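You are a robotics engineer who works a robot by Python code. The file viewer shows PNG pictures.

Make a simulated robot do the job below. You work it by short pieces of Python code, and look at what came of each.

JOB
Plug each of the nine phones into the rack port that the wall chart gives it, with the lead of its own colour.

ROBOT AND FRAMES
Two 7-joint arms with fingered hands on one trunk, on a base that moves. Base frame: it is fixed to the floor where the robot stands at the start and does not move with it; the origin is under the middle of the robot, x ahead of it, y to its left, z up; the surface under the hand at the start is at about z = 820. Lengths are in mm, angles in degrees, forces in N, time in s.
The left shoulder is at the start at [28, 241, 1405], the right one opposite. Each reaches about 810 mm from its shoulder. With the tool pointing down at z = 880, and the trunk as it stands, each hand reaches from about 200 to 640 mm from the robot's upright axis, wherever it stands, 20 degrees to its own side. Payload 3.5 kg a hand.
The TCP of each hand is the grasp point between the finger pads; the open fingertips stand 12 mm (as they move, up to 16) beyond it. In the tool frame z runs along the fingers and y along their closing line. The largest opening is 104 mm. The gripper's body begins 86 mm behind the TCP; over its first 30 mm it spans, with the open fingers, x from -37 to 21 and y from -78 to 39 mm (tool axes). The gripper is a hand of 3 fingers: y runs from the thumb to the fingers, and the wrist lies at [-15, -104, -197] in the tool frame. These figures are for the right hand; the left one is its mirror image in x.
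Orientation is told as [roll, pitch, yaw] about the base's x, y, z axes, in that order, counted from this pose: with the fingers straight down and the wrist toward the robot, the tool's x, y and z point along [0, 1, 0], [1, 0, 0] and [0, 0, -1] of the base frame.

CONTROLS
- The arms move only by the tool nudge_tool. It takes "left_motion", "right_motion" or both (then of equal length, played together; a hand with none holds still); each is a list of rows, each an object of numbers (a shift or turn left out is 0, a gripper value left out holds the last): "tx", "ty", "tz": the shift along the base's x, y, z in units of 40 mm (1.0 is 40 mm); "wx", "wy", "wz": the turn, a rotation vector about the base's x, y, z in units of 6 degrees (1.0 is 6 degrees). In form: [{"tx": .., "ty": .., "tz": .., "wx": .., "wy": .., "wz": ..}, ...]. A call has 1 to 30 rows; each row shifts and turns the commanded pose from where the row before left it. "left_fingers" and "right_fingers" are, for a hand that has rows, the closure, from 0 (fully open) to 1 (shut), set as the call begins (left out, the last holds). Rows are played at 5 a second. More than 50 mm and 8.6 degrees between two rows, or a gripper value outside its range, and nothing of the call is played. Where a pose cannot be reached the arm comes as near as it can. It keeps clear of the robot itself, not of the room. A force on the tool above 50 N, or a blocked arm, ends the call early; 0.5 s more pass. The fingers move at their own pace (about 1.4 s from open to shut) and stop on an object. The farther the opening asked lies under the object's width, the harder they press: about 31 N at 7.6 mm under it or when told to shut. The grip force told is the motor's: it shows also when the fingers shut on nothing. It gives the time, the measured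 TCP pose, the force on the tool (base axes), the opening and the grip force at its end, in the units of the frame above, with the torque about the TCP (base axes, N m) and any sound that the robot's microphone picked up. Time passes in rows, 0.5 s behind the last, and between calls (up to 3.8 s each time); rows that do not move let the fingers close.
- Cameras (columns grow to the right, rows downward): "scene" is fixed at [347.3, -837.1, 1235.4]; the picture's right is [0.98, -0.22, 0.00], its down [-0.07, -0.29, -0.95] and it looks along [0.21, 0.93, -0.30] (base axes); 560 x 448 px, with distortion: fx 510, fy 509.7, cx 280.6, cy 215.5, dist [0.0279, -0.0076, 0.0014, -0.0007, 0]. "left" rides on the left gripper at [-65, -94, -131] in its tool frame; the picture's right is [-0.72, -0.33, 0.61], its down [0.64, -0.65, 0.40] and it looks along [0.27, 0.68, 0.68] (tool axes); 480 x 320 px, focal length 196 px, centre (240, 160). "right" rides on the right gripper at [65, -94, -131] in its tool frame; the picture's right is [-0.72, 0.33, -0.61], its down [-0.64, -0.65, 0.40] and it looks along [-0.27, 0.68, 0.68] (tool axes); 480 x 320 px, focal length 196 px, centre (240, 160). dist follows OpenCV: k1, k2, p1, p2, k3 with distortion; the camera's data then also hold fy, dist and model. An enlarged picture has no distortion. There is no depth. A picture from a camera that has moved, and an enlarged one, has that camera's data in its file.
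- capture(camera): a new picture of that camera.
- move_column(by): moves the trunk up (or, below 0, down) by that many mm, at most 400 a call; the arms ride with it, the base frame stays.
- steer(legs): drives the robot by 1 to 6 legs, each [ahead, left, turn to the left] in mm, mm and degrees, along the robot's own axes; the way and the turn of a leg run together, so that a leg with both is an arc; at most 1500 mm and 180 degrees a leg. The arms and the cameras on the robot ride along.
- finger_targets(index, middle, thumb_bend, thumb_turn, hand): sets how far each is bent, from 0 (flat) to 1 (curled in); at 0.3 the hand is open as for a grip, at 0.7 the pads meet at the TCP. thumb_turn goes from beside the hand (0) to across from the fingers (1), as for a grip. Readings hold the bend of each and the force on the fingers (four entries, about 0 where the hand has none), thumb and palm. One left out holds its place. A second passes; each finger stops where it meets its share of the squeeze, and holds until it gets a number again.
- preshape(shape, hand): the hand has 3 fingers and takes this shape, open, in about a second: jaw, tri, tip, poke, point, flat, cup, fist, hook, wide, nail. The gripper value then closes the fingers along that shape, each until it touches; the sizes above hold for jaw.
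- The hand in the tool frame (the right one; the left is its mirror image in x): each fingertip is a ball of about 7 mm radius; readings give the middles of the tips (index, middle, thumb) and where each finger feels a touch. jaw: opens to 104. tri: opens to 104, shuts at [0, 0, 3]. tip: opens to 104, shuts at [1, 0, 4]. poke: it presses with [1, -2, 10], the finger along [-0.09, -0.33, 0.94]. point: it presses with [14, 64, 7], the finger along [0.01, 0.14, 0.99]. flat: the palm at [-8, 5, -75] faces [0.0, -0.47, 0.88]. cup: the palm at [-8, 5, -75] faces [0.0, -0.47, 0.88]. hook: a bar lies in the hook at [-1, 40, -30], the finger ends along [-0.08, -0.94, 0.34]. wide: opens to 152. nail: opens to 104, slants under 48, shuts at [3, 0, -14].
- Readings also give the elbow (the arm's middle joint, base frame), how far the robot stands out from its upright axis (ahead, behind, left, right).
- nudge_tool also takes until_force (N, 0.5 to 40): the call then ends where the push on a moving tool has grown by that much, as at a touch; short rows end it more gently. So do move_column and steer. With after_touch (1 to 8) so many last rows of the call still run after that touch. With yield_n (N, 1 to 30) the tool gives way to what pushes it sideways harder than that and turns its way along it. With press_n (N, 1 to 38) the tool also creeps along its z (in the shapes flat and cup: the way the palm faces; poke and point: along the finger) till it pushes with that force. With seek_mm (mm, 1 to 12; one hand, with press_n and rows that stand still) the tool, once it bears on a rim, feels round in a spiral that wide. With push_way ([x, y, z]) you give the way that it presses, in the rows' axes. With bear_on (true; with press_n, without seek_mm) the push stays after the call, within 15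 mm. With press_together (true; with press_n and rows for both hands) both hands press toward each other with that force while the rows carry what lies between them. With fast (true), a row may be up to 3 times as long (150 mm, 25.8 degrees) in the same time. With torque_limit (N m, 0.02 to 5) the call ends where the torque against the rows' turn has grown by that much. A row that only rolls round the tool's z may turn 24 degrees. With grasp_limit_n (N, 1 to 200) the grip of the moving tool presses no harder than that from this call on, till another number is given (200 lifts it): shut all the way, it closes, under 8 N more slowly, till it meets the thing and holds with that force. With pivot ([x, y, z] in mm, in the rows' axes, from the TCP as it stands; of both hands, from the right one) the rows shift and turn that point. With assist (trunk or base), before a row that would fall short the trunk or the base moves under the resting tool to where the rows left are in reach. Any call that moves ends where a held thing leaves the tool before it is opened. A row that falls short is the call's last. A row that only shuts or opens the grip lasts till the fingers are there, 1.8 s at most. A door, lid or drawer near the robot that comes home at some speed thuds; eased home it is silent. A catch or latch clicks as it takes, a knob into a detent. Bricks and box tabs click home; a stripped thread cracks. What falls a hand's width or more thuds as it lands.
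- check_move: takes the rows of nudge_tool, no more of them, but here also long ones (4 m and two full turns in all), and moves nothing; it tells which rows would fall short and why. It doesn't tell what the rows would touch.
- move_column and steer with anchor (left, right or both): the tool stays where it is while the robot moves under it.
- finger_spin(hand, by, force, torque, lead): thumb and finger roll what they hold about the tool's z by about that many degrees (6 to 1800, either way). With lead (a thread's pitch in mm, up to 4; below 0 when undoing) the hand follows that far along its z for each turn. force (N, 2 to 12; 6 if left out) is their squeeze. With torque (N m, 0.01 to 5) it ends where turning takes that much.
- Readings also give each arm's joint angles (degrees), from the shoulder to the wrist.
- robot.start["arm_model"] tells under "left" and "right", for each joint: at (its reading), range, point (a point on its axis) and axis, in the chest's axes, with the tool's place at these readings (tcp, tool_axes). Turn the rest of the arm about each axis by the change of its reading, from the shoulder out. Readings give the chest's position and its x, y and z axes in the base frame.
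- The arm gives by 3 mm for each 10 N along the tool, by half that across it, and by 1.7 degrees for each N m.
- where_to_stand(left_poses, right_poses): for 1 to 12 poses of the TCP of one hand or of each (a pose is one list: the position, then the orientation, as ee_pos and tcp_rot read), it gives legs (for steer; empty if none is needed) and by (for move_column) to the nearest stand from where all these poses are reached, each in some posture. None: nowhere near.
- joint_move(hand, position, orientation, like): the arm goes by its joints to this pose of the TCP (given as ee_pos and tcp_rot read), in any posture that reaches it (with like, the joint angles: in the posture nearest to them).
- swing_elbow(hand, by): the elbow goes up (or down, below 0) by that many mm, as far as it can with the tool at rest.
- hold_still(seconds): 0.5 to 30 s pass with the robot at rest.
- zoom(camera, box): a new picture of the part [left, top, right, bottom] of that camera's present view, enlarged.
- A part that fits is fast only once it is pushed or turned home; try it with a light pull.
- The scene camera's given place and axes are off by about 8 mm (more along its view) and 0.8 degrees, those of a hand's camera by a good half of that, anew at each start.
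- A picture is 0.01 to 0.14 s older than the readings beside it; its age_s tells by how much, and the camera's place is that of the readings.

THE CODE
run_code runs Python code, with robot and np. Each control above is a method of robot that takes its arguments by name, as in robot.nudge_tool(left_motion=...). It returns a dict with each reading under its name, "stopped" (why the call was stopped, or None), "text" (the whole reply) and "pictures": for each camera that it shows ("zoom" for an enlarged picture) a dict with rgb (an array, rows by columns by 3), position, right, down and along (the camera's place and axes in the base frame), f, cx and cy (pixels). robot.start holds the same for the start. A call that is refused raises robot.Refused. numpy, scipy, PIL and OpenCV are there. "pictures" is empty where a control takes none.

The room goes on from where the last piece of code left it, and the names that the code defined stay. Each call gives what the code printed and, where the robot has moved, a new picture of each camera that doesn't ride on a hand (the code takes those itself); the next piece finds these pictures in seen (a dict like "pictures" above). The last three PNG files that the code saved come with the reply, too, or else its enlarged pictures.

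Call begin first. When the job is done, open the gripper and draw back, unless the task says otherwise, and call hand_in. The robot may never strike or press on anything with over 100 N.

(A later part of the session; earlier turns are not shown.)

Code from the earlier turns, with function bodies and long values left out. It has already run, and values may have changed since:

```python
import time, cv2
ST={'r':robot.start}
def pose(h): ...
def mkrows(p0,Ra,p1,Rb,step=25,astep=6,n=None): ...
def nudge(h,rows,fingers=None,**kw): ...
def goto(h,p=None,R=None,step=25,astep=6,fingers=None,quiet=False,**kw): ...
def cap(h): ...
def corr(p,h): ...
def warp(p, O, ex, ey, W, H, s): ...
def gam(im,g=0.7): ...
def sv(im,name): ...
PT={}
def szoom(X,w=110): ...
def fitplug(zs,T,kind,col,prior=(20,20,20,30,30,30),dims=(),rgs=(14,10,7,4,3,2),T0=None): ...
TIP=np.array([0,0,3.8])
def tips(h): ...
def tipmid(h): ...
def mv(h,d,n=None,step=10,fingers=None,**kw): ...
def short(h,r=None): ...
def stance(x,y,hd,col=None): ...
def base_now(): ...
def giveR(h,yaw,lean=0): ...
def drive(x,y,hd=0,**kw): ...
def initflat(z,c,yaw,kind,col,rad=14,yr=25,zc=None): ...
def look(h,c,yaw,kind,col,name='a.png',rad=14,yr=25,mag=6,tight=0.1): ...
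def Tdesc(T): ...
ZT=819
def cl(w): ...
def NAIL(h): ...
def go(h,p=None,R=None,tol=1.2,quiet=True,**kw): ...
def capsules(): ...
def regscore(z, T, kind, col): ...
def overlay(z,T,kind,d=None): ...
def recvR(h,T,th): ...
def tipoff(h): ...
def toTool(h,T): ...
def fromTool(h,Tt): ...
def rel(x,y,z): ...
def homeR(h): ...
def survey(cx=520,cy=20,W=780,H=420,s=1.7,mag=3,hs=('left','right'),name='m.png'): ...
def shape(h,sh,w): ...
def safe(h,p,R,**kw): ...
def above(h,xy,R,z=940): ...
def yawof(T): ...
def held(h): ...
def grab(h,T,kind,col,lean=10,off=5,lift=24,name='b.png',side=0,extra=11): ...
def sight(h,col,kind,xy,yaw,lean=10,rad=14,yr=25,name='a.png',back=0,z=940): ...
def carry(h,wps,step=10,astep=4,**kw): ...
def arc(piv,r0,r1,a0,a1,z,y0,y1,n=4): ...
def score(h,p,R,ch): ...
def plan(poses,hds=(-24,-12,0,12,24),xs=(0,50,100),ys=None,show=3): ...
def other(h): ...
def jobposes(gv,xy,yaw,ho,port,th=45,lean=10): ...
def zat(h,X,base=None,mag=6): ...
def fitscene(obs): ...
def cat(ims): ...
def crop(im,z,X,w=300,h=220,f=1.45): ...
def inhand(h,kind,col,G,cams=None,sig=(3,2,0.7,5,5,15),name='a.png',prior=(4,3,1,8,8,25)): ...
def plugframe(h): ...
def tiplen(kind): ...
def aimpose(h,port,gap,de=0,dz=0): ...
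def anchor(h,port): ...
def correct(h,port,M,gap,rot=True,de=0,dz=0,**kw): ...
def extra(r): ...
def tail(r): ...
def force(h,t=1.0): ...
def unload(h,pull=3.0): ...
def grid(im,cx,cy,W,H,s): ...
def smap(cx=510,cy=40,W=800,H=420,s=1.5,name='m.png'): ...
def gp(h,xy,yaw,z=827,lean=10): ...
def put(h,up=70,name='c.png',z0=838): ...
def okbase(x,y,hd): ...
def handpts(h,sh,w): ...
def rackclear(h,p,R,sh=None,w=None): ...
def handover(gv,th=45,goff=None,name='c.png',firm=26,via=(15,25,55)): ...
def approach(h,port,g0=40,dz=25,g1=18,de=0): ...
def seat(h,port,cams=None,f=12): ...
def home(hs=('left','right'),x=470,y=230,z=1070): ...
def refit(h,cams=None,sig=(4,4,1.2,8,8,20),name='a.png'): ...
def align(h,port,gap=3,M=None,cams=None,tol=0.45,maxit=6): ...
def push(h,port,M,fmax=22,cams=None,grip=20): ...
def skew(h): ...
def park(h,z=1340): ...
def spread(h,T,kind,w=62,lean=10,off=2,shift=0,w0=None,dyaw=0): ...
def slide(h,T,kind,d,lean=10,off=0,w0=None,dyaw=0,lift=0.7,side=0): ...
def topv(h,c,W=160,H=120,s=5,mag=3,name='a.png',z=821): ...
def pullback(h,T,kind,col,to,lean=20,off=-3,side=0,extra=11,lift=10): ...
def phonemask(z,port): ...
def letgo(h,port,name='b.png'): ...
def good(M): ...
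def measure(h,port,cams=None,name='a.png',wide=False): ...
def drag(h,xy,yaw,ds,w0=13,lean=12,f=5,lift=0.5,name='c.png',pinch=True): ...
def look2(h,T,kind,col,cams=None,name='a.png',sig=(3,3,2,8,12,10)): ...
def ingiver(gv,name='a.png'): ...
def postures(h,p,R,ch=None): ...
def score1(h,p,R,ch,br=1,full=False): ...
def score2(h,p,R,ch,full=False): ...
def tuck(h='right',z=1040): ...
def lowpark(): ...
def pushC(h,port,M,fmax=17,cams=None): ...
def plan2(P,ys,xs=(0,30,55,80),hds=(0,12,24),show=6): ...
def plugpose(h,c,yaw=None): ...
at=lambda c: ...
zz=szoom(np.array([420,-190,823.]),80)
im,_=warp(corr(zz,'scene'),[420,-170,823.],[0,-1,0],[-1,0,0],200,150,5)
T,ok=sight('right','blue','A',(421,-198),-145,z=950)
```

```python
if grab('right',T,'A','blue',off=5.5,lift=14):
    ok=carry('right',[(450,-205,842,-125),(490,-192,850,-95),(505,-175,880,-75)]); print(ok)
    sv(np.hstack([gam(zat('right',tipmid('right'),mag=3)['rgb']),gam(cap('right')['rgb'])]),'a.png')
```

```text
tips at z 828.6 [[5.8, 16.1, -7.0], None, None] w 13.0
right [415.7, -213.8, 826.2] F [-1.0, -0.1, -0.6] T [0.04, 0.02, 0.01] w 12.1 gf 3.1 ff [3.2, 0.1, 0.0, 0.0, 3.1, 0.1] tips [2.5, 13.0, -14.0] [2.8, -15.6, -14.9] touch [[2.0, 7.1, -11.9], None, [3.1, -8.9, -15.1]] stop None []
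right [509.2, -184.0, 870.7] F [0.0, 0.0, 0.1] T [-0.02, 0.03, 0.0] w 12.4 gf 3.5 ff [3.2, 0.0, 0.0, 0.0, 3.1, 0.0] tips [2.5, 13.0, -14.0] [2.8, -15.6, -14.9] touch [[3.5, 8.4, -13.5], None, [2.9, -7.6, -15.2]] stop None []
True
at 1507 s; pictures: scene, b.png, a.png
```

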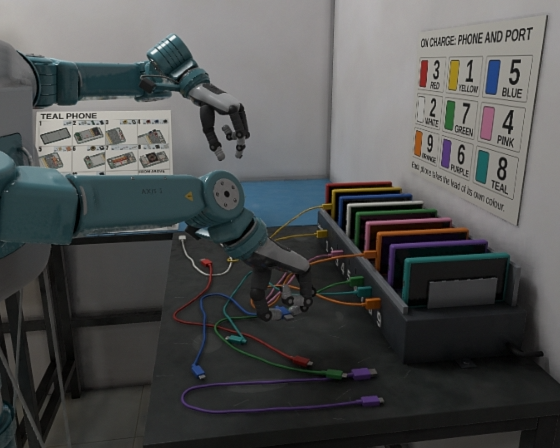

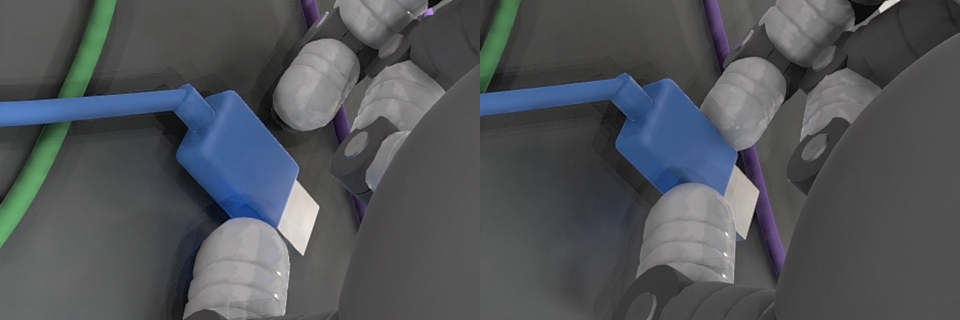

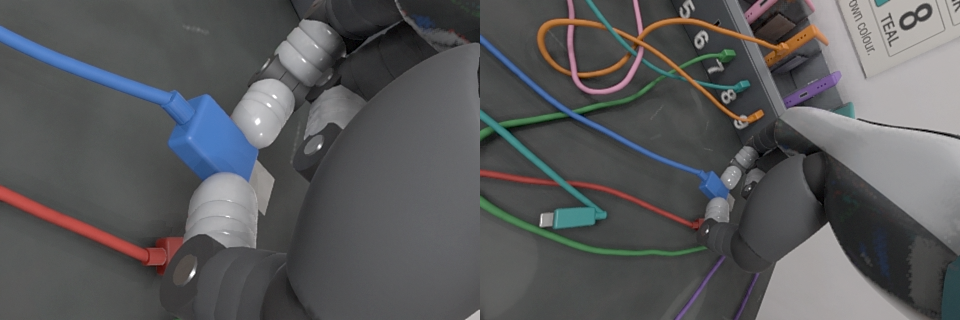

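```python
ok=carry('right',[(510,-130,935,-68),(520,-80,970,-55)])
def plan3(ho,port,extra=(),ys=None,xs=(0,30,60,90),hds=(0,12,24),show=5):
    J=jobposes('right',(500,0),0,ho,port); out=[]; b=base_now()
    for y in (ys if ys is not None else np.arange(max(-500,round(PT[port][1]/25)*25-375),min(126,PT[port][1]-50),25)):
        for x in xs:
            for hd in hds:
                if not okbase(x,y,hd): continue
                ch=stance(x,y,hd); sc=[score2(*J[4],ch),score2(*J[5],ch)]
                if min(sc)<5: continue
                sc+=[score(*q,ch) for q in list(J[1:4])+list(extra)]
                out.append((round(min(min(sc),35)-abs(hd)*0.1-0.005*np.hypot(x-b[0],y-b[1]),1),x,int(y),hd,np.round(sc).tolist()))
    out.sort(reverse=True)
    for o in out[:show]: print(o)
    return out[0][1:4]
st=plan3((600,35,-5),'A5',extra=[gp('right',(520,-80),-55,z=970)])
```

```text
right [527.1, -88.4, 960.5] F [-0.1, 0.4, -0.6] T [0.01, -0.02, 0.05] w 12.4 gf 3.0 ff [3.1, 0.1, 0.1, 0.0, 3.1, 0.1] tips [2.5, 13.0, -14.0] [2.8, -15.6, -14.9] touch [[2.9, 8.2, -14.0], None, [2.2, -7.3, -14.9]] stop None []
(np.float64(22.2), 90, -250, 24, [26.0, 27.0, 31.0, 60.0, 62.0, 30.0])
(np.float64(19.2), 90, -225, 24, [23.0, 25.0, 37.0, 59.0, 58.0, 25.0])
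(np.float64(18.6), 60, -175, 12, [26.0, 21.0, 24.0, 52.0, 46.0, 32.0])
(np.float64(18.5), 60, -275, 24, [25.0, 31.0, 23.0, 56.0, 63.0, 37.0])
(np.float64(18.0), 60, -250, 24, [22.0, 28.0, 29.0, 55.0, 63.0, 34.0])
at 1510 s; pictures: scene
```

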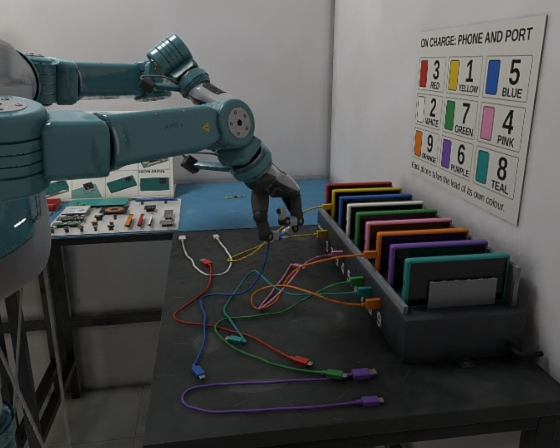

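```python
p0=pose('right')[0]; b=base_now(); drive(b[0],b[1],0,anchor='right'); drive(20,-50,12,anchor='right'); print(held('right'),pose('right')[0]-p0)
ok=carry('right',[(545,-20,965,-35),(575,25,945,-15)]); drive(70,-180,13,anchor='right'); ok=carry('right',[(600,35,918,-3)]); print(ok)
Tg=ingiver('right')
```

```text
base [-50.1    98.114  -0.153] [-52.2, 96.9, -0.3] [625.0, 240.0, 579.0, 505.0]
base [ 23.241 -49.192  12.077] [23.8, -47.7, 12.4] [537.0, 240.0, 579.0, 499.0]
True [ 0.5 -4.4  0.4]
right [583.1, 25.5, 935.0] F [0.0, -0.1, -0.9] T [-0.04, 0.02, 0.01] w 12.4 gf 3.0 ff [3.2, 0.0, 0.1, 0.0, 3.1, 0.1] tips [2.5, 13.0, -14.0] [2.8, -15.6, -14.9] touch [[2.7, 8.6, -14.0], None, [2.4, -8.2, -14.9]] stop None []
base [  69.4   -178.399   11.811] [65.4, -181.0, 11.7] [580.0, 240.0, 580.0, 305.0]
right [610.9, 35.1, 907.1] F [-0.5, 0.1, -0.9] T [-0.04, 0.01, -0.03] w 12.4 gf 2.9 ff [3.1, 0.0, 0.0, 0.0, 3.1, 0.0] tips [2.5, 13.0, -14.0] [2.8, -15.6, -14.9] touch [[3.1, 7.9, -14.3], None, [3.2, -8.0, -14.5]] stop None []
True
in giver {'c': [597.5, 35.7, 918.5], 'yaw': -0.9, 'pitch_up': -1.8, 'roll': -5.4} 184 135 0.5 pinch at [ 8.1 -1.8  2.5]
at 1528 s; pictures: scene, a.png
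```

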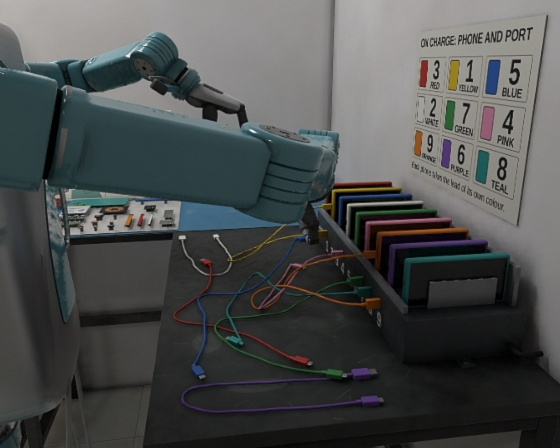

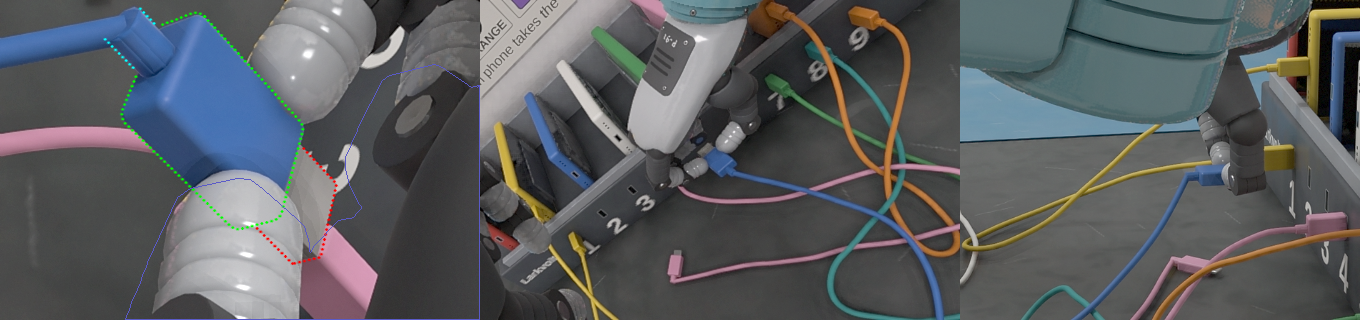

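```python
handover('right'); print(held('left'),skew('left'))
park('right'); approach('left','A5',dz=30); M,ok=align('left','A5'); print(ok)
```

```text
in giver {'c': [597.2, 35.5, 918.8], 'yaw': -0.9, 'pitch_up': -1.9, 'roll': -6.1} 184 125 0.49 pinch at [ 8.4 -1.5  2.1]
approach error [-0.5 -0.4 -0.1] None
in receiver {'c': [597.5, 34.1, 918.3], 'yaw': -0.9, 'pitch_up': 1.1, 'roll': -2.8} 151 148 0.2 pinch at [-6.1  1.2  0.9] grip 7.3
True [-1.2 -0.7  1.6]
elbow [402.4, -597.6, 1266.8]
clear 9.9 [55.0, 10.8, -71.5, 84.1, -5.6, -97.0, 153.9] True
{'gap': 16.5, 'right': 0.1, 'up': 0.7, 'yaw': -0.5, 'pitch': 1.0, 'roll': -2.1} 153 147 0.25 pinch [-6.6  1.3 -1.2] [([-0.7, -2.2, -1.4], ['A5', 'Cgreen', 'Cpink'])]
{'gap': 4.7, 'right': -0.7, 'up': 0.1, 'yaw': -0.1, 'pitch': 0.7, 'roll': -2.0} 170 128 0.46 pinch [-5.5  0.8  0.7] [([-1.6, -1.0, -1.1], ['A5', 'Cgreen', 'Cpink'])]
{'gap': 3.2, 'right': -0.6, 'up': -0.2, 'yaw': -0.5, 'pitch': 0.8, 'roll': -2.4} 185 167 0.34 pinch [-7.5  1.5 -1. ] [([-0.1, -2.0, -0.8], ['A5', 'Cgreen', 'Cpink'])]
{'gap': 1.2, 'right': -0.1, 'up': -0.7, 'yaw': 0.5, 'pitch': -0.1, 'roll': 0.4} 203 189 0.31 pinch [-7.4  1.3 -0.3] [([0.3, -1.6, -0.8], ['A5', 'A6', 'Cgreen'])]
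{'gap': 3.3, 'right': -0.1, 'up': -0.5, 'yaw': 0.0, 'pitch': 0.2, 'roll': -0.0} 182 175 0.38 pinch [-7.3  2.4 -0. ] [([-0.2, -2.0, -0.9], ['A5', 'Cgreen', 'Cpink'])]
True
at 1558 s; pictures: scene, c.png, a.png
```

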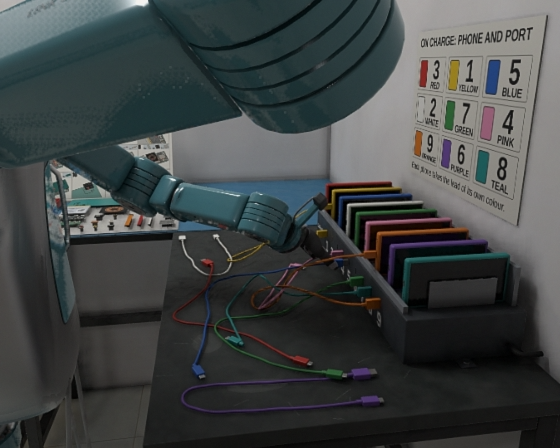

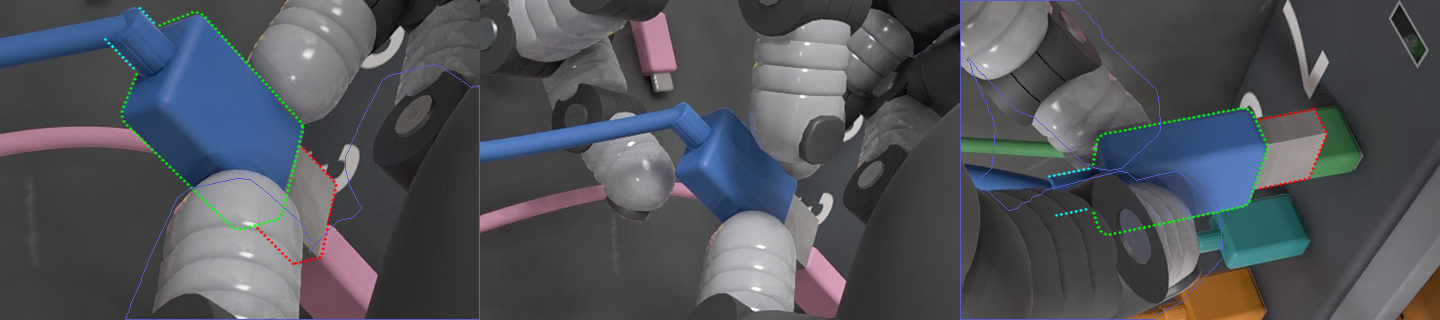

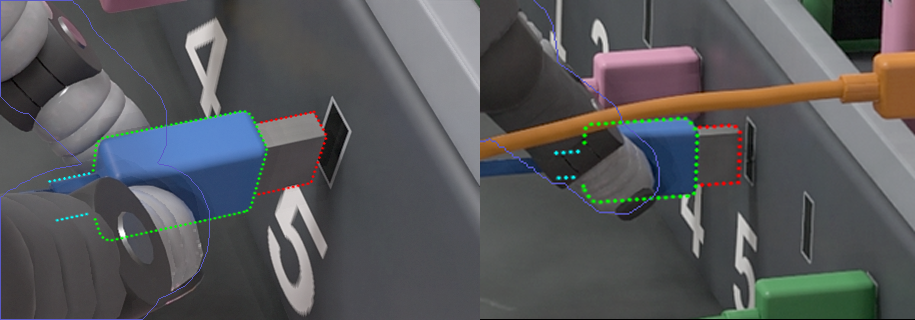

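```python
M,ok=push('left','A5',M); print(ok)
if ok and M['gap']<-9.4: letgo('left','A5'); home(('left',)); smap()
```

```text
{'gap': -1.3, 'right': -0.5, 'up': -0.8, 'yaw': 2.2, 'pitch': -1.7, 'roll': 0.0} 183 137 0.55 pinch [-5.8  2.3 -0.7] [([-1.6, -1.8, -1.2], ['Cgreen', 'Cpink', 'Cwhite'])]
{'gap': -4.1, 'right': 0.2, 'up': -0.1, 'yaw': -1.5, 'pitch': 1.3, 'roll': -1.1} 138 133 0.33 pinch [-4.8  1.9 -1.2] [([-1.0, -2.2, -0.3], ['Cgreen', 'Cpink', 'Cwhite'])]
{'gap': -6.0, 'right': 0.2, 'up': 0.1, 'yaw': -2.3, 'pitch': 0.5, 'roll': -0.8} 133 128 0.28 pinch [-5.4  1.9 -1.3] [([-1.1, -2.0, -1.0], ['A6', 'Cgreen', 'Cpink'])]
forces [[-3.3, -0.5, 0.4], [-3.6, -0.4, 0.8], [-7.2, 0.3, 1.8], [-10.2, -0.4, 1.7], [-14.5, 0.6, 0.2], [-10.0, 1.3, 1.3, 'heard: snap']] snap True
seat [-15.4   0.7  -0.2]
{'gap': -10.1, 'right': 0.3, 'up': 0.2, 'yaw': -0.7, 'pitch': 0.9, 'roll': -2.5} 102 100 0.18 pinch [-3.2  2.1 -0.8] [([-1.1, -2.4, -1.2], ['Cgreen', 'Cpink', 'Cwhite'])]
True
{'gap': -10.2, 'right': 0.1, 'up': 0.2, 'yaw': 0.2, 'pitch': 1.2, 'roll': -3.4} 112 112 0.18 pinch [-5.9  1.1 -0.2] [([-0.7, -1.8, -0.5], ['A6', 'Cgreen', 'Cpink'])]
light pull [ 3.5  0.1 -0.8]
left [664.7, 23.6, 868.5] F [-0.3, -0.3, -0.2] T [-0.02, 0.01, 0.02] w 19.7 gf 0.1 ff [0.0, 0.0, 0.0, 0.0, 0.1, 0.0] tips [-0.3, 15.6, 4.5] [-0.1, -17.1, 3.5] touch None stop None []
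left [615.7, 25.7, 944.1] F [-0.5, -0.1, 0.0] T [0.01, -0.02, -0.04] w 19.7 gf 0.1 ff [0.0, 0.0, 0.0, 0.0, 0.0, 0.1] tips [-0.3, 15.6, 4.5] [-0.1, -17.1, 3.5] touch None stop None []
at 1582 s; pictures: scene, a.png, b.png, m.png
```

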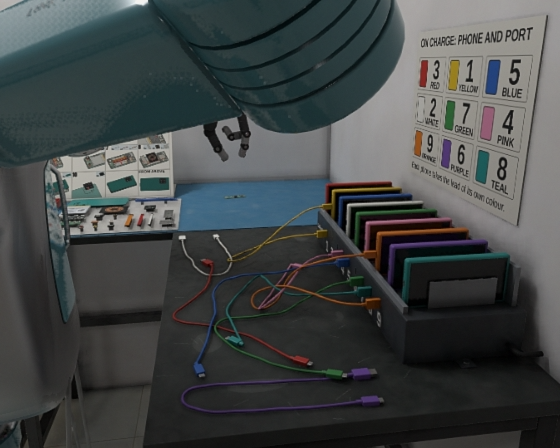

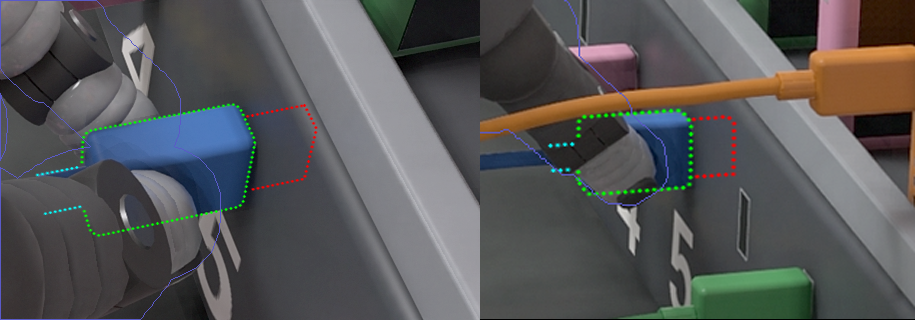

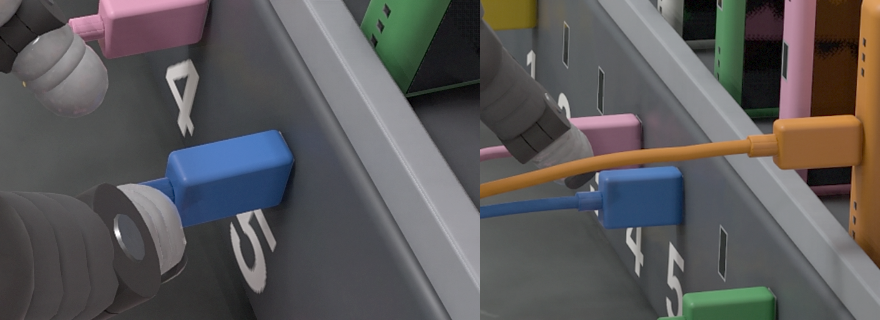

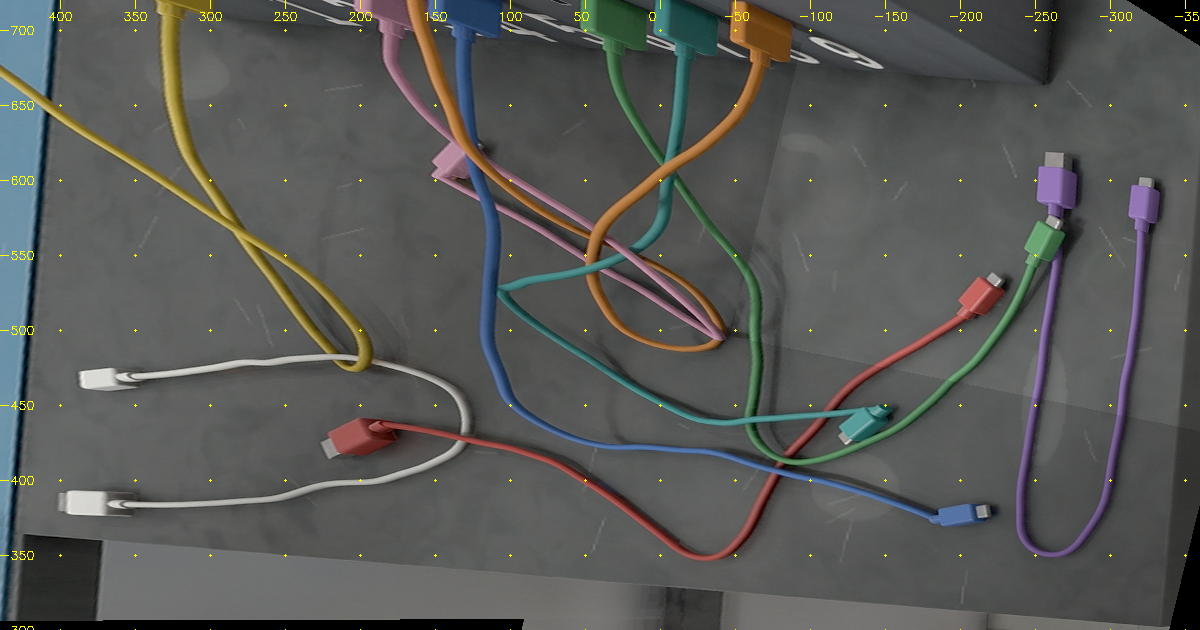

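```python
home(('right',)); drive(-10,10,0)
safe('right',np.array([455,-125,950.]),giveR('right',-60,10),tol=None,step=30)
topv('right',(460,-120),W=240,H=170,s=5,mag=1.2,name='b.png')
```

```text
base [-7.9    9.587 -0.252] [-12.1, 9.3, -0.3] [525.0, 240.0, 556.0, 579.0]
at 1589 s; pictures: scene, b.png
```

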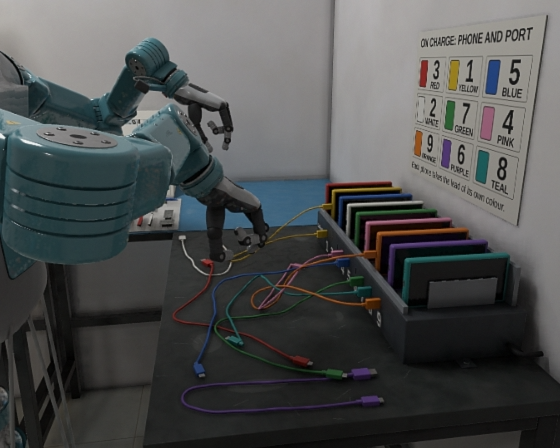

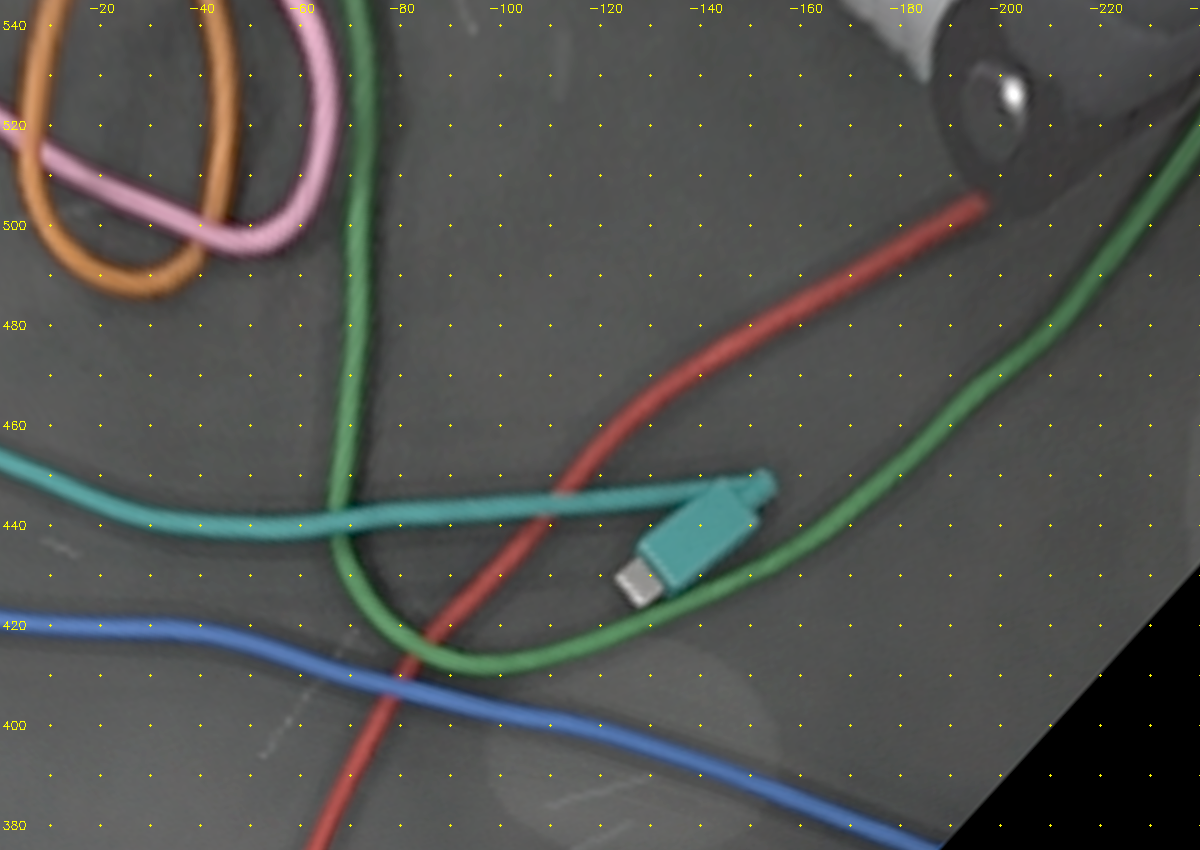

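```python
mv('right',[0,0,70],step=25); home(('right',)); drive(-40,90,-20)
R=giveR('right',-135,10); safe('right',np.array([440,-135,960.]),R,tol=None,step=30); safe('right',np.array([452,-125,880.]),R,tol=None)
T,z_=look('right',(437,-139),133,'C','teal',name=None,tight=3); print(Tdesc(T),z_['info']); sv(np.hstack([overlay(z_,T,'C'),gam(zat('right',T[0],mag=2)['rgb'])]),'a.png')
for yw in (-137,-70,-5): R=giveR('right',yw,0); print(yw,round(score('right',np.array([445,-150,835])-R@TIP,R,stance(*base_now()))))
```

```text
base [-39.27   90.545 -19.869] [-43.1, 89.3, -20.2] [527.0, 240.0, 556.0, 580.0]
{'c': [437.3, -139.6, 822.5], 'yaw': 127.8, 'pitch_up': 1.5, 'roll': -0.3} {'n': 108, 'inl': 93, 'med': 0.33, 'sd': array([0.15, 0.1 , 0.1 , 2.19, 1.07, 0.72])}
-137 32
-70 53
-5 39
at 1597 s; pictures: scene, a.png
```

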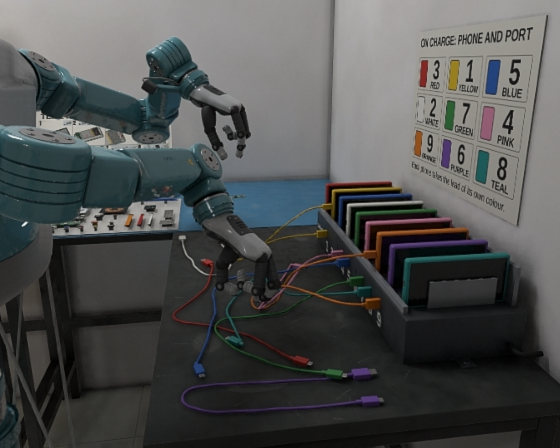

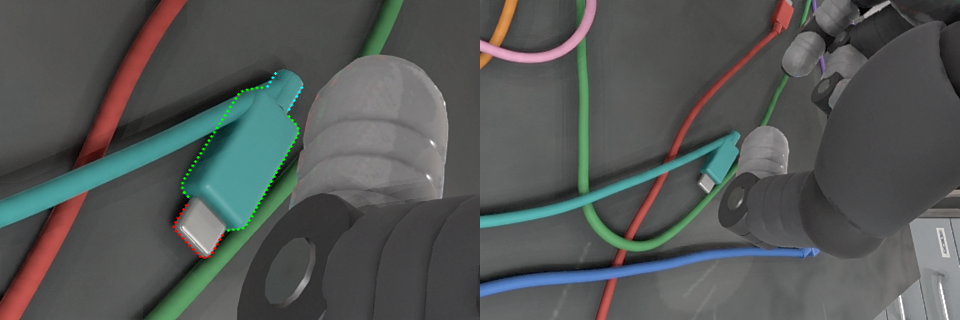

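```python
def pressturn(h,T,hyaw,path,f=2.5,name='c.png',w=2):
    R=giveR(h,hyaw,0); p=pose(h)[0]
    if p[2]<860: mv(h,[0,0,860-p[2]])
    shape(h,'tip',w); go(h,np.array([T[0][0],T[0][1],848])-R@tipoff(h),R,tol=0.8); r=mv(h,[0,0,-16],n=12,until_force=1.5); print('touch',tipmid(h),tips(h))
    nudge(h,[{}]*3,press_n=f,push_way=[0,0,-1]); z0=zat(h,tipmid(h),mag=3.5); p,R=pose(h); zt=tipmid(h)[2]; rows=[]
    for x,y,dy in path:
        R1=giveR(h,hyaw+dy,0); p1=np.array([x,y,zt])-R1@tipoff(h); p1[2]=p[2]; rows+=mkrows(p,R,p1,R1,3,6); p,R=p1,R1
    for i in range(0,len(rows),30):
        r=nudge(h,rows[i:i+30],press_n=f,push_way=[0,0,-1])
        if r['stopped']: print(r['stopped']); break
    short(h); z1=zat(h,tipmid(h),mag=3.5); mv(h,[0,0,35],step=8); sv(gam(np.hstack([z0['rgb'],z1['rgb']])),name)
pressturn('right',T,-142,[(433,-152,45),(440,-163,95),(452,-166,140)])
safe('right',np.array([455,-150,920.]),giveR('right',-70,10),tol=None); topv('right',(460,-150),W=200,H=150,s=5,mag=1.3,name='b.png')
```

```text
touch [ 437.352 -138.577  835.462] (array([2.6, 2.9, 3.5]), array([ 0.3, -7. ,  3.4]))
right [452.0, -162.2, 833.9] F [-2.0, 0.5, 1.7] T [-0.03, 0.03, 0.0] w 0.0 gf 4.9 ff [0.1, 0.0, 0.0, 0.0, 0.0, 0.1] tips [2.6, 2.9, 3.5] [0.3, -7.0, 3.4] touch None stop None []
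at 1618 s; pictures: scene, c.png, b.png
```

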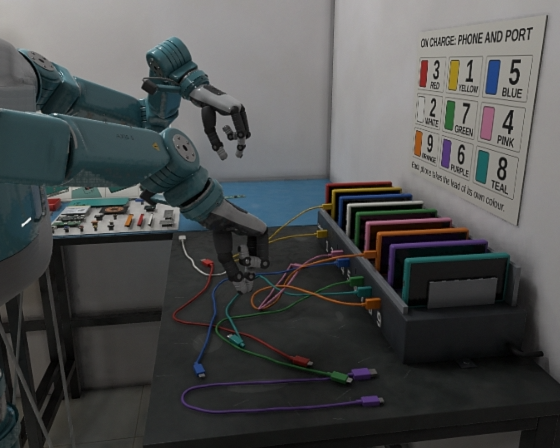

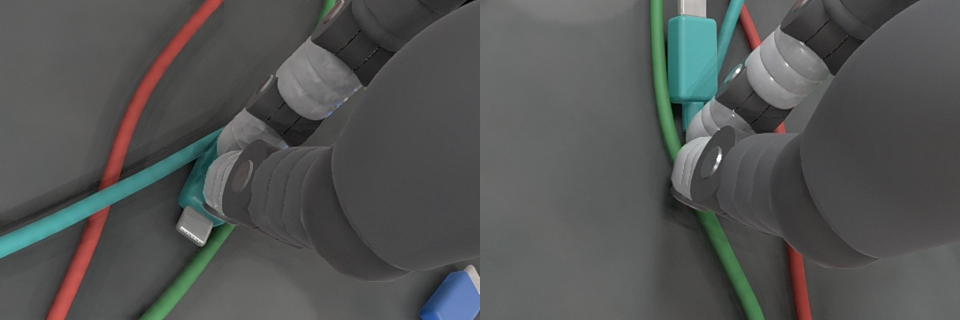

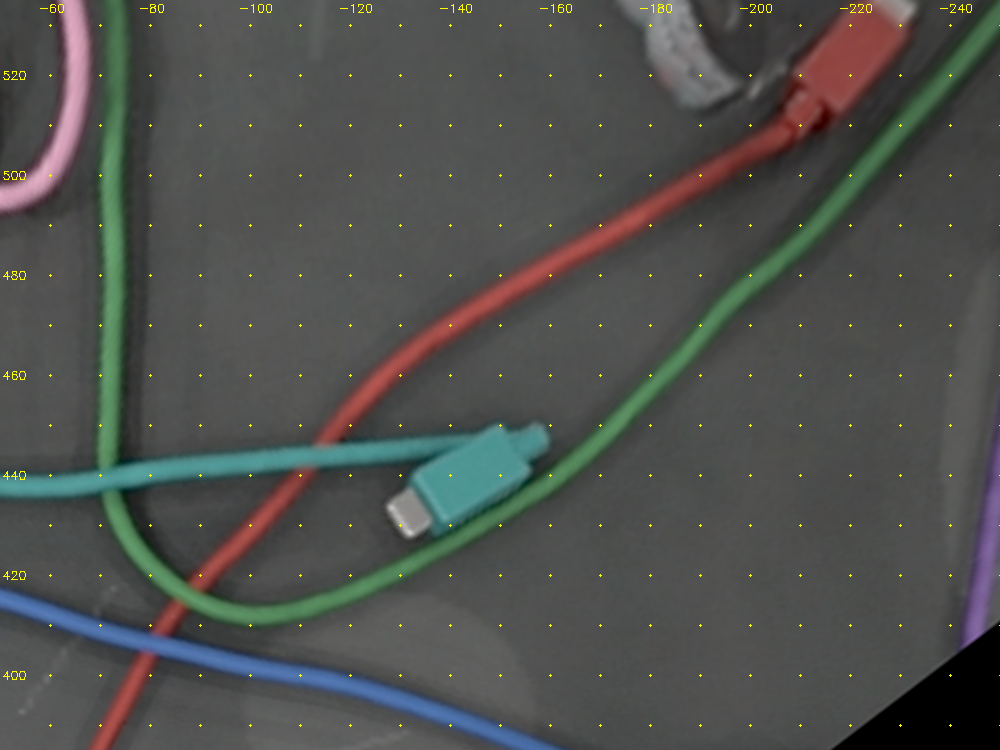

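```python
def cordgrab(h,xy,yaw,w=13,lean=10,name='b.png',lift=12):
    R=giveR(h,yaw,lean); g=np.array([xy[0],xy[1],ZT+8.5]); shape(h,'nail',w); a,b=tips(h); N=NAIL(h)+[0,(a[1]+b[1])/2+0.7,0]
    go(h,g+[0,0,18]-R@N,R,tol=0.8); mv(h,[0,0,-10],n=2)
    nudge(h,[{}]*6,press_n=2,push_way=[0,0,-1]); zt=tipmid(h)[2]; tch=ST['r'].get(h+'_touch'); z1=zat(h,g,mag=4)
    nudge(h,[{}]*6,1.0,press_n=2,push_way=[0,0,-1],grasp_limit_n=5); mv(h,[0,0,lift],step=4); z2=zat(h,tipmid(h),mag=3)
    print('tips at z',round(zt,1),tch); short(h); sv(gam(np.hstack([z1['rgb'],z2['rgb']])),name); return held(h)
print(cordgrab('right',(441.5,-89),-86))
```

```text
tips at z 830.8 None
right [441.5, -93.0, 825.3] F [-0.2, 0.3, 0.7] T [0.01, 0.0, -0.03] w 0.2 gf 2.9 ff [0.0, 0.0, 0.1, 0.1, 0.0, 0.0] tips [4.1, 5.2, -13.0] [2.1, -9.0, -15.8] touch None stop None []
False
at 1631 s; pictures: scene, b.png
```

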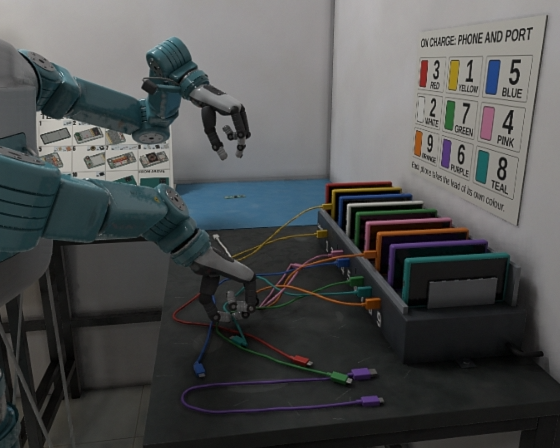

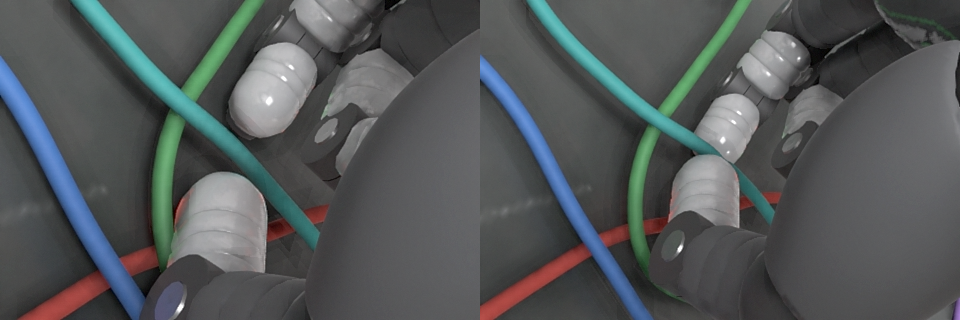

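```python
mv('right',[0,0,30],step=6); short('right')
sv(cat([gam(zat('right',tipmid('right'),mag=2.5)['rgb']),cv2.resize(gam(szoom(tipmid('right')-[0,0,20],90)['rgb'],0.6),(400,320))]),'a.png')
```

```text
right [441.1, -95.3, 856.3] F [-0.7, -0.1, 0.5] T [-0.02, -0.01, -0.03] w 0.2 gf 3.4 ff [0.0, 0.0, 0.0, 0.1, 0.1, 0.0] tips [4.1, 5.2, -13.0] [2.1, -9.0, -15.8] touch None stop None []
at 1632 s; pictures: scene, a.png
```

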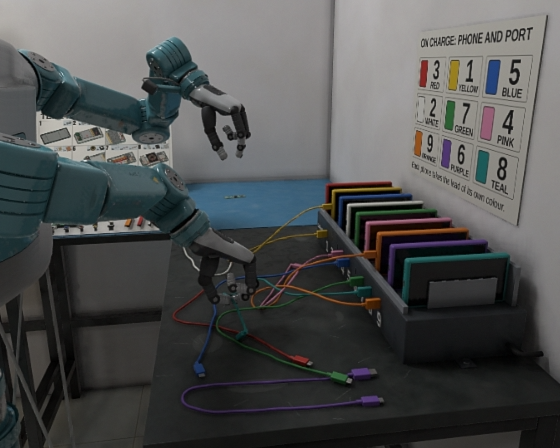

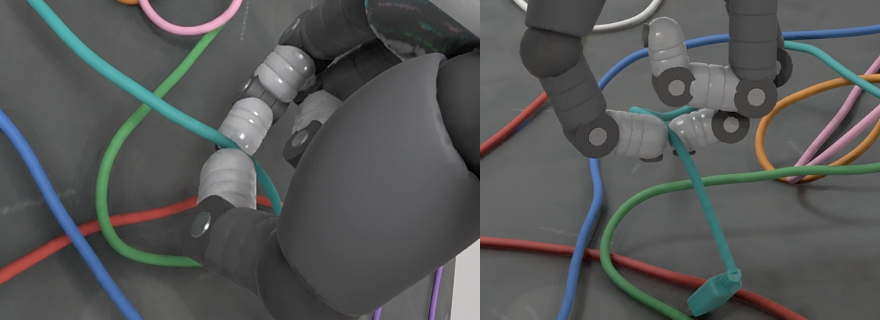

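```python
mv('right',[0,-10,35],step=6); mv('right',[45,-25,0],step=6); mv('right',[35,-10,0],step=6); print(tipmid('right'))
sv(cat([gam(zat('right',tipmid('right')-[0,0,30],mag=1.6)['rgb']),cv2.resize(gam(szoom(tipmid('right')-[0,0,30],130)['rgb'],0.6),(400,320))]),'a.png')
```

```text
[ 520.25  -134.287  905.246]
at 1638 s; pictures: scene, a.png
```

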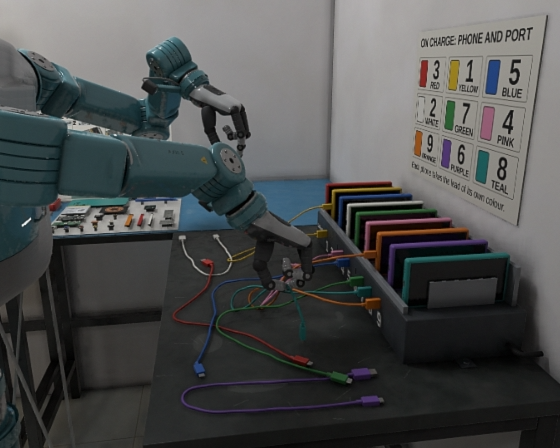

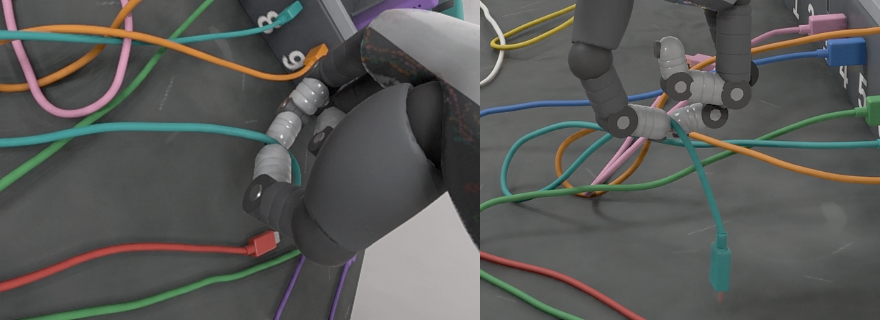

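```python
h='right'
def tipgo(h,c,yaw,lean=10,step=6,**kw):
    R=giveR(h,yaw,lean); return goto(h,np.array(c,float)-R@tipoff(h),R,step=step,quiet=True,**kw)
tipgo(h,(568,-138,908),-70); tipgo(h,(562,-138,892),-65); s0=szoom(np.array([560,-160,850.]),110)
tipgo(h,(535,-138,862),-55); tipgo(h,(520,-136,842),-50); s1=szoom(np.array([560,-160,850.]),110)
sv(cat([cv2.resize(gam(s['rgb'],0.6),(400,320)) for s in (s0,s1)]+[gam(zat('right',tipmid('right'),mag=1.8)['rgb'])]),'a.png')
```

```text
at 1645 s; pictures: scene, a.png
```

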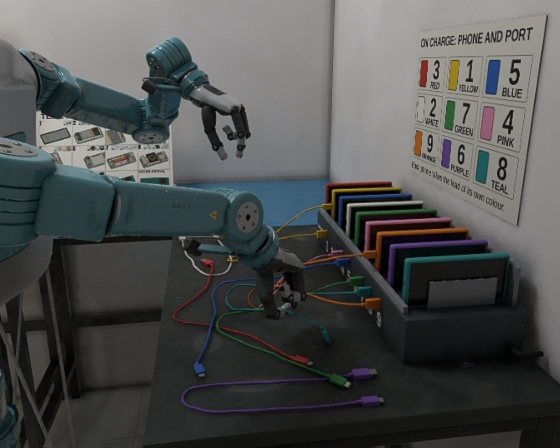

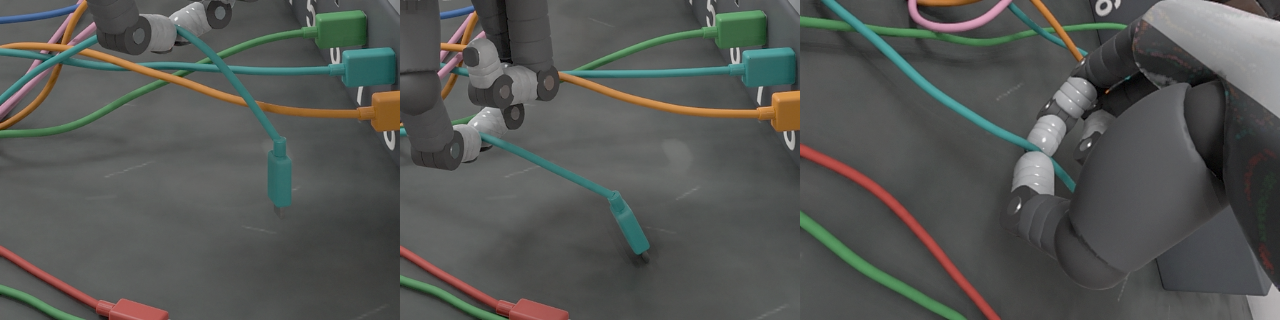

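```python
tipgo(h,(505,-122,836),-50); nudge(h,[{}]*5,cl(26)); mv(h,[0,0,20],step=5); mv(h,[0,0,50],step=20)
topv('right',(545,-150),W=200,H=170,s=5,mag=1.3,name='b.png'); sv(gam(szoom(np.array([550,-170,830.]),100)['rgb'],0.6),'a.png')
```

```text
at 1650 s; pictures: scene, b.png, a.png
```

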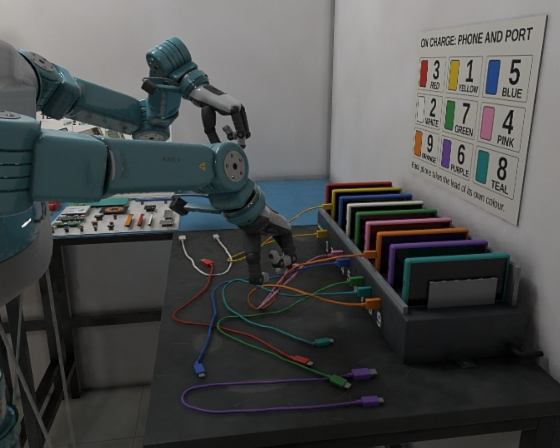

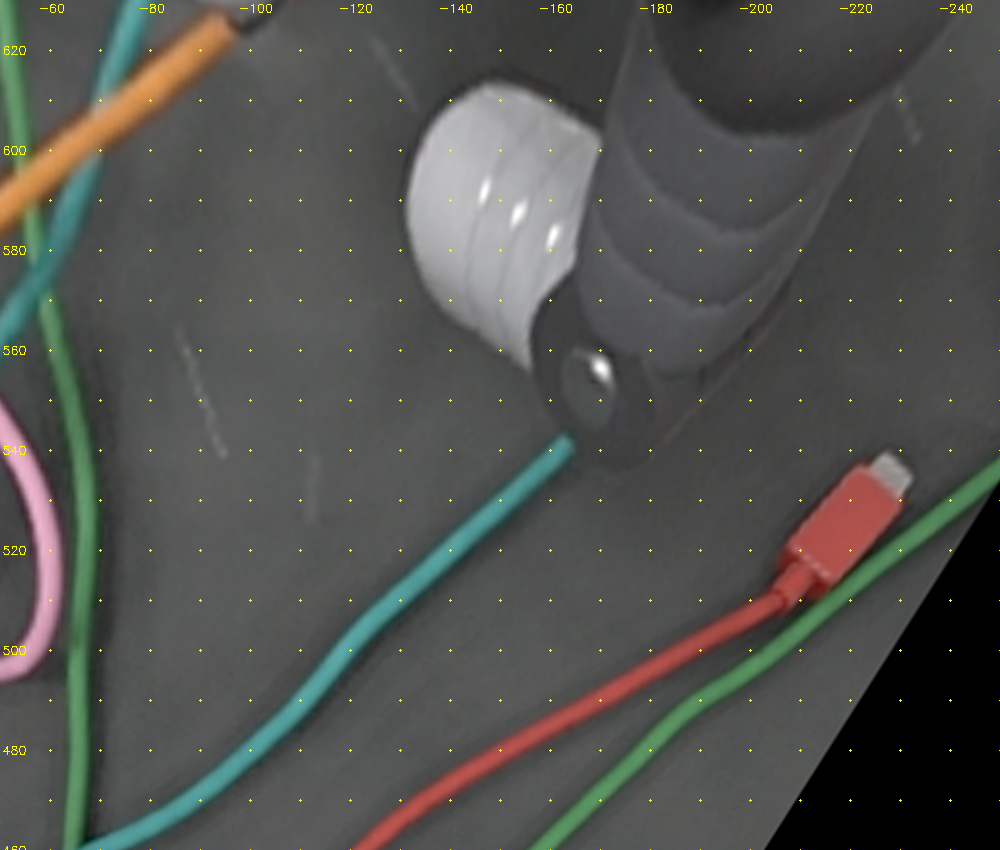

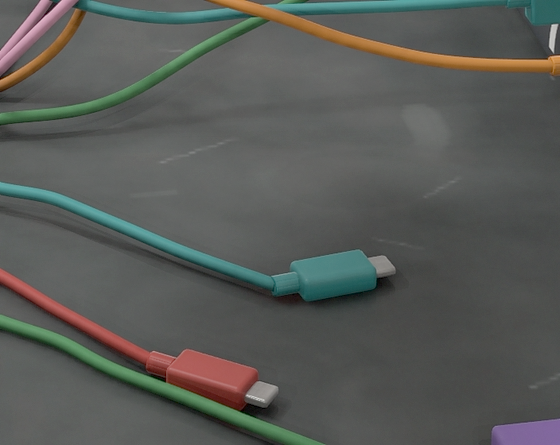

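```python
sc=corr(szoom(np.array([570,-172,823.]),60),'scene'); X=np.array([570,-172,822.5]); T=initflat(sc,X,0,'C','teal',20,40); T,d,i=fitplug([sc],T,'C','teal',prior=(10,10,0.1,2,2,10),rgs=(8,6,4,3,2)); print(Tdesc(T),i)
home(('right',))
st=plan(jobposes('right',T[0][:2],yawof(T),(585,-185,-20),'Cteal')[:4],hds=(-12,0,12),xs=(0,40,80),ys=range(-275,-99,25),show=5)
```

```text
{'c': [569.0, -172.7, 822.5], 'yaw': 6.2, 'pitch_up': -0.7, 'roll': -1.5} {'n': 166, 'inl': 150, 'med': 0.36, 'sd': array([0.14, 0.18, 0.09, 0.93, 0.75, 1.3 ])}
(np.float64(38.1), 0, -100, 0, [41.0, 52.0, 43.0, 53.0])
(np.float64(37.9), 40, -100, 0, [49.0, 54.0, 44.0, 43.0])
(np.float64(37.7), 40, -125, 0, [46.0, 54.0, 47.0, 42.0])
(np.float64(37.5), 40, -150, 0, [42.0, 50.0, 50.0, 41.0])
(np.float64(35.5), 0, -125, 0, [38.0, 49.0, 47.0, 52.0])
at 1653 s; pictures: scene, 3302_zoom.png
```

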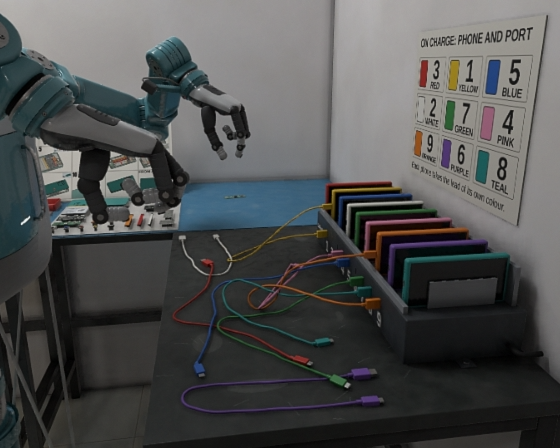

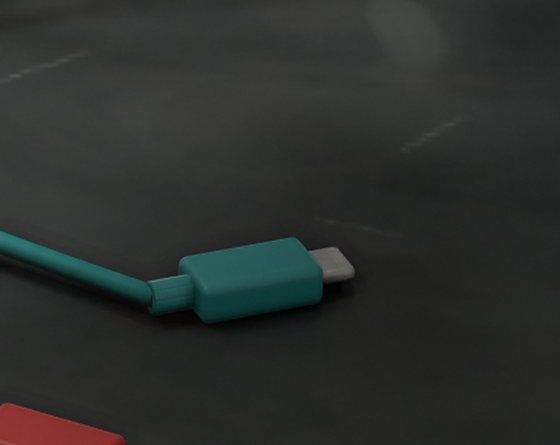

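```python
drive(40,-150,0)
T,ok=sight('right','teal','C',(569,-173),6); print(ok)
if ok and grab('right',T,'C','teal',off=5):
    ok=carry('right',[(572,-172,880,-3),(575,-170,928,-16)]); print(ok)
    if ok: Tg=ingiver('right',name='c.png')
```

```text
base [  39.102 -147.689    0.525] [36.9, -146.9, 0.3] [526.0, 240.0, 556.0, 579.0]
teal C {'c': [567.9, -174.3, 822.5], 'yaw': 5.9, 'pitch_up': -1.4, 'roll': -1.1} 185 168 0.54
True
tips at z 828.8 [[5.6, 14.1, -6.6], None, None] w 7.8
right [578.7, -175.1, 836.9] F [-0.4, 0.3, 0.7] T [-0.02, -0.03, 0.0] w 7.1 gf 4.4 ff [4.0, 0.1, 0.0, 0.0, 3.8, 0.0] tips [3.4, 9.9, -12.9] [2.9, -13.4, -14.8] touch [[3.1, 4.0, -12.0], None, [3.3, -7.9, -13.0]] stop None []
right [585.4, -170.3, 918.0] F [0.0, -0.8, -0.3] T [-0.01, -0.02, -0.01] w 7.9 gf 4.5 ff [4.9, 0.0, 0.1, 0.1, 5.1, 0.0] tips [3.9, 9.9, -13.4] [2.3, -13.4, -15.5] touch [[1.1, 4.9, -11.5], None, [1.6, -8.4, -12.0]] stop None []
True
in giver {'c': [576.2, -168.8, 925.4], 'yaw': -17.1, 'pitch_up': 3.3, 'roll': -8.1} 123 96 0.47 pinch at [ 4.1 -1.5  5.9]
at 1671 s; pictures: scene, a.png, b.png, c.png
```

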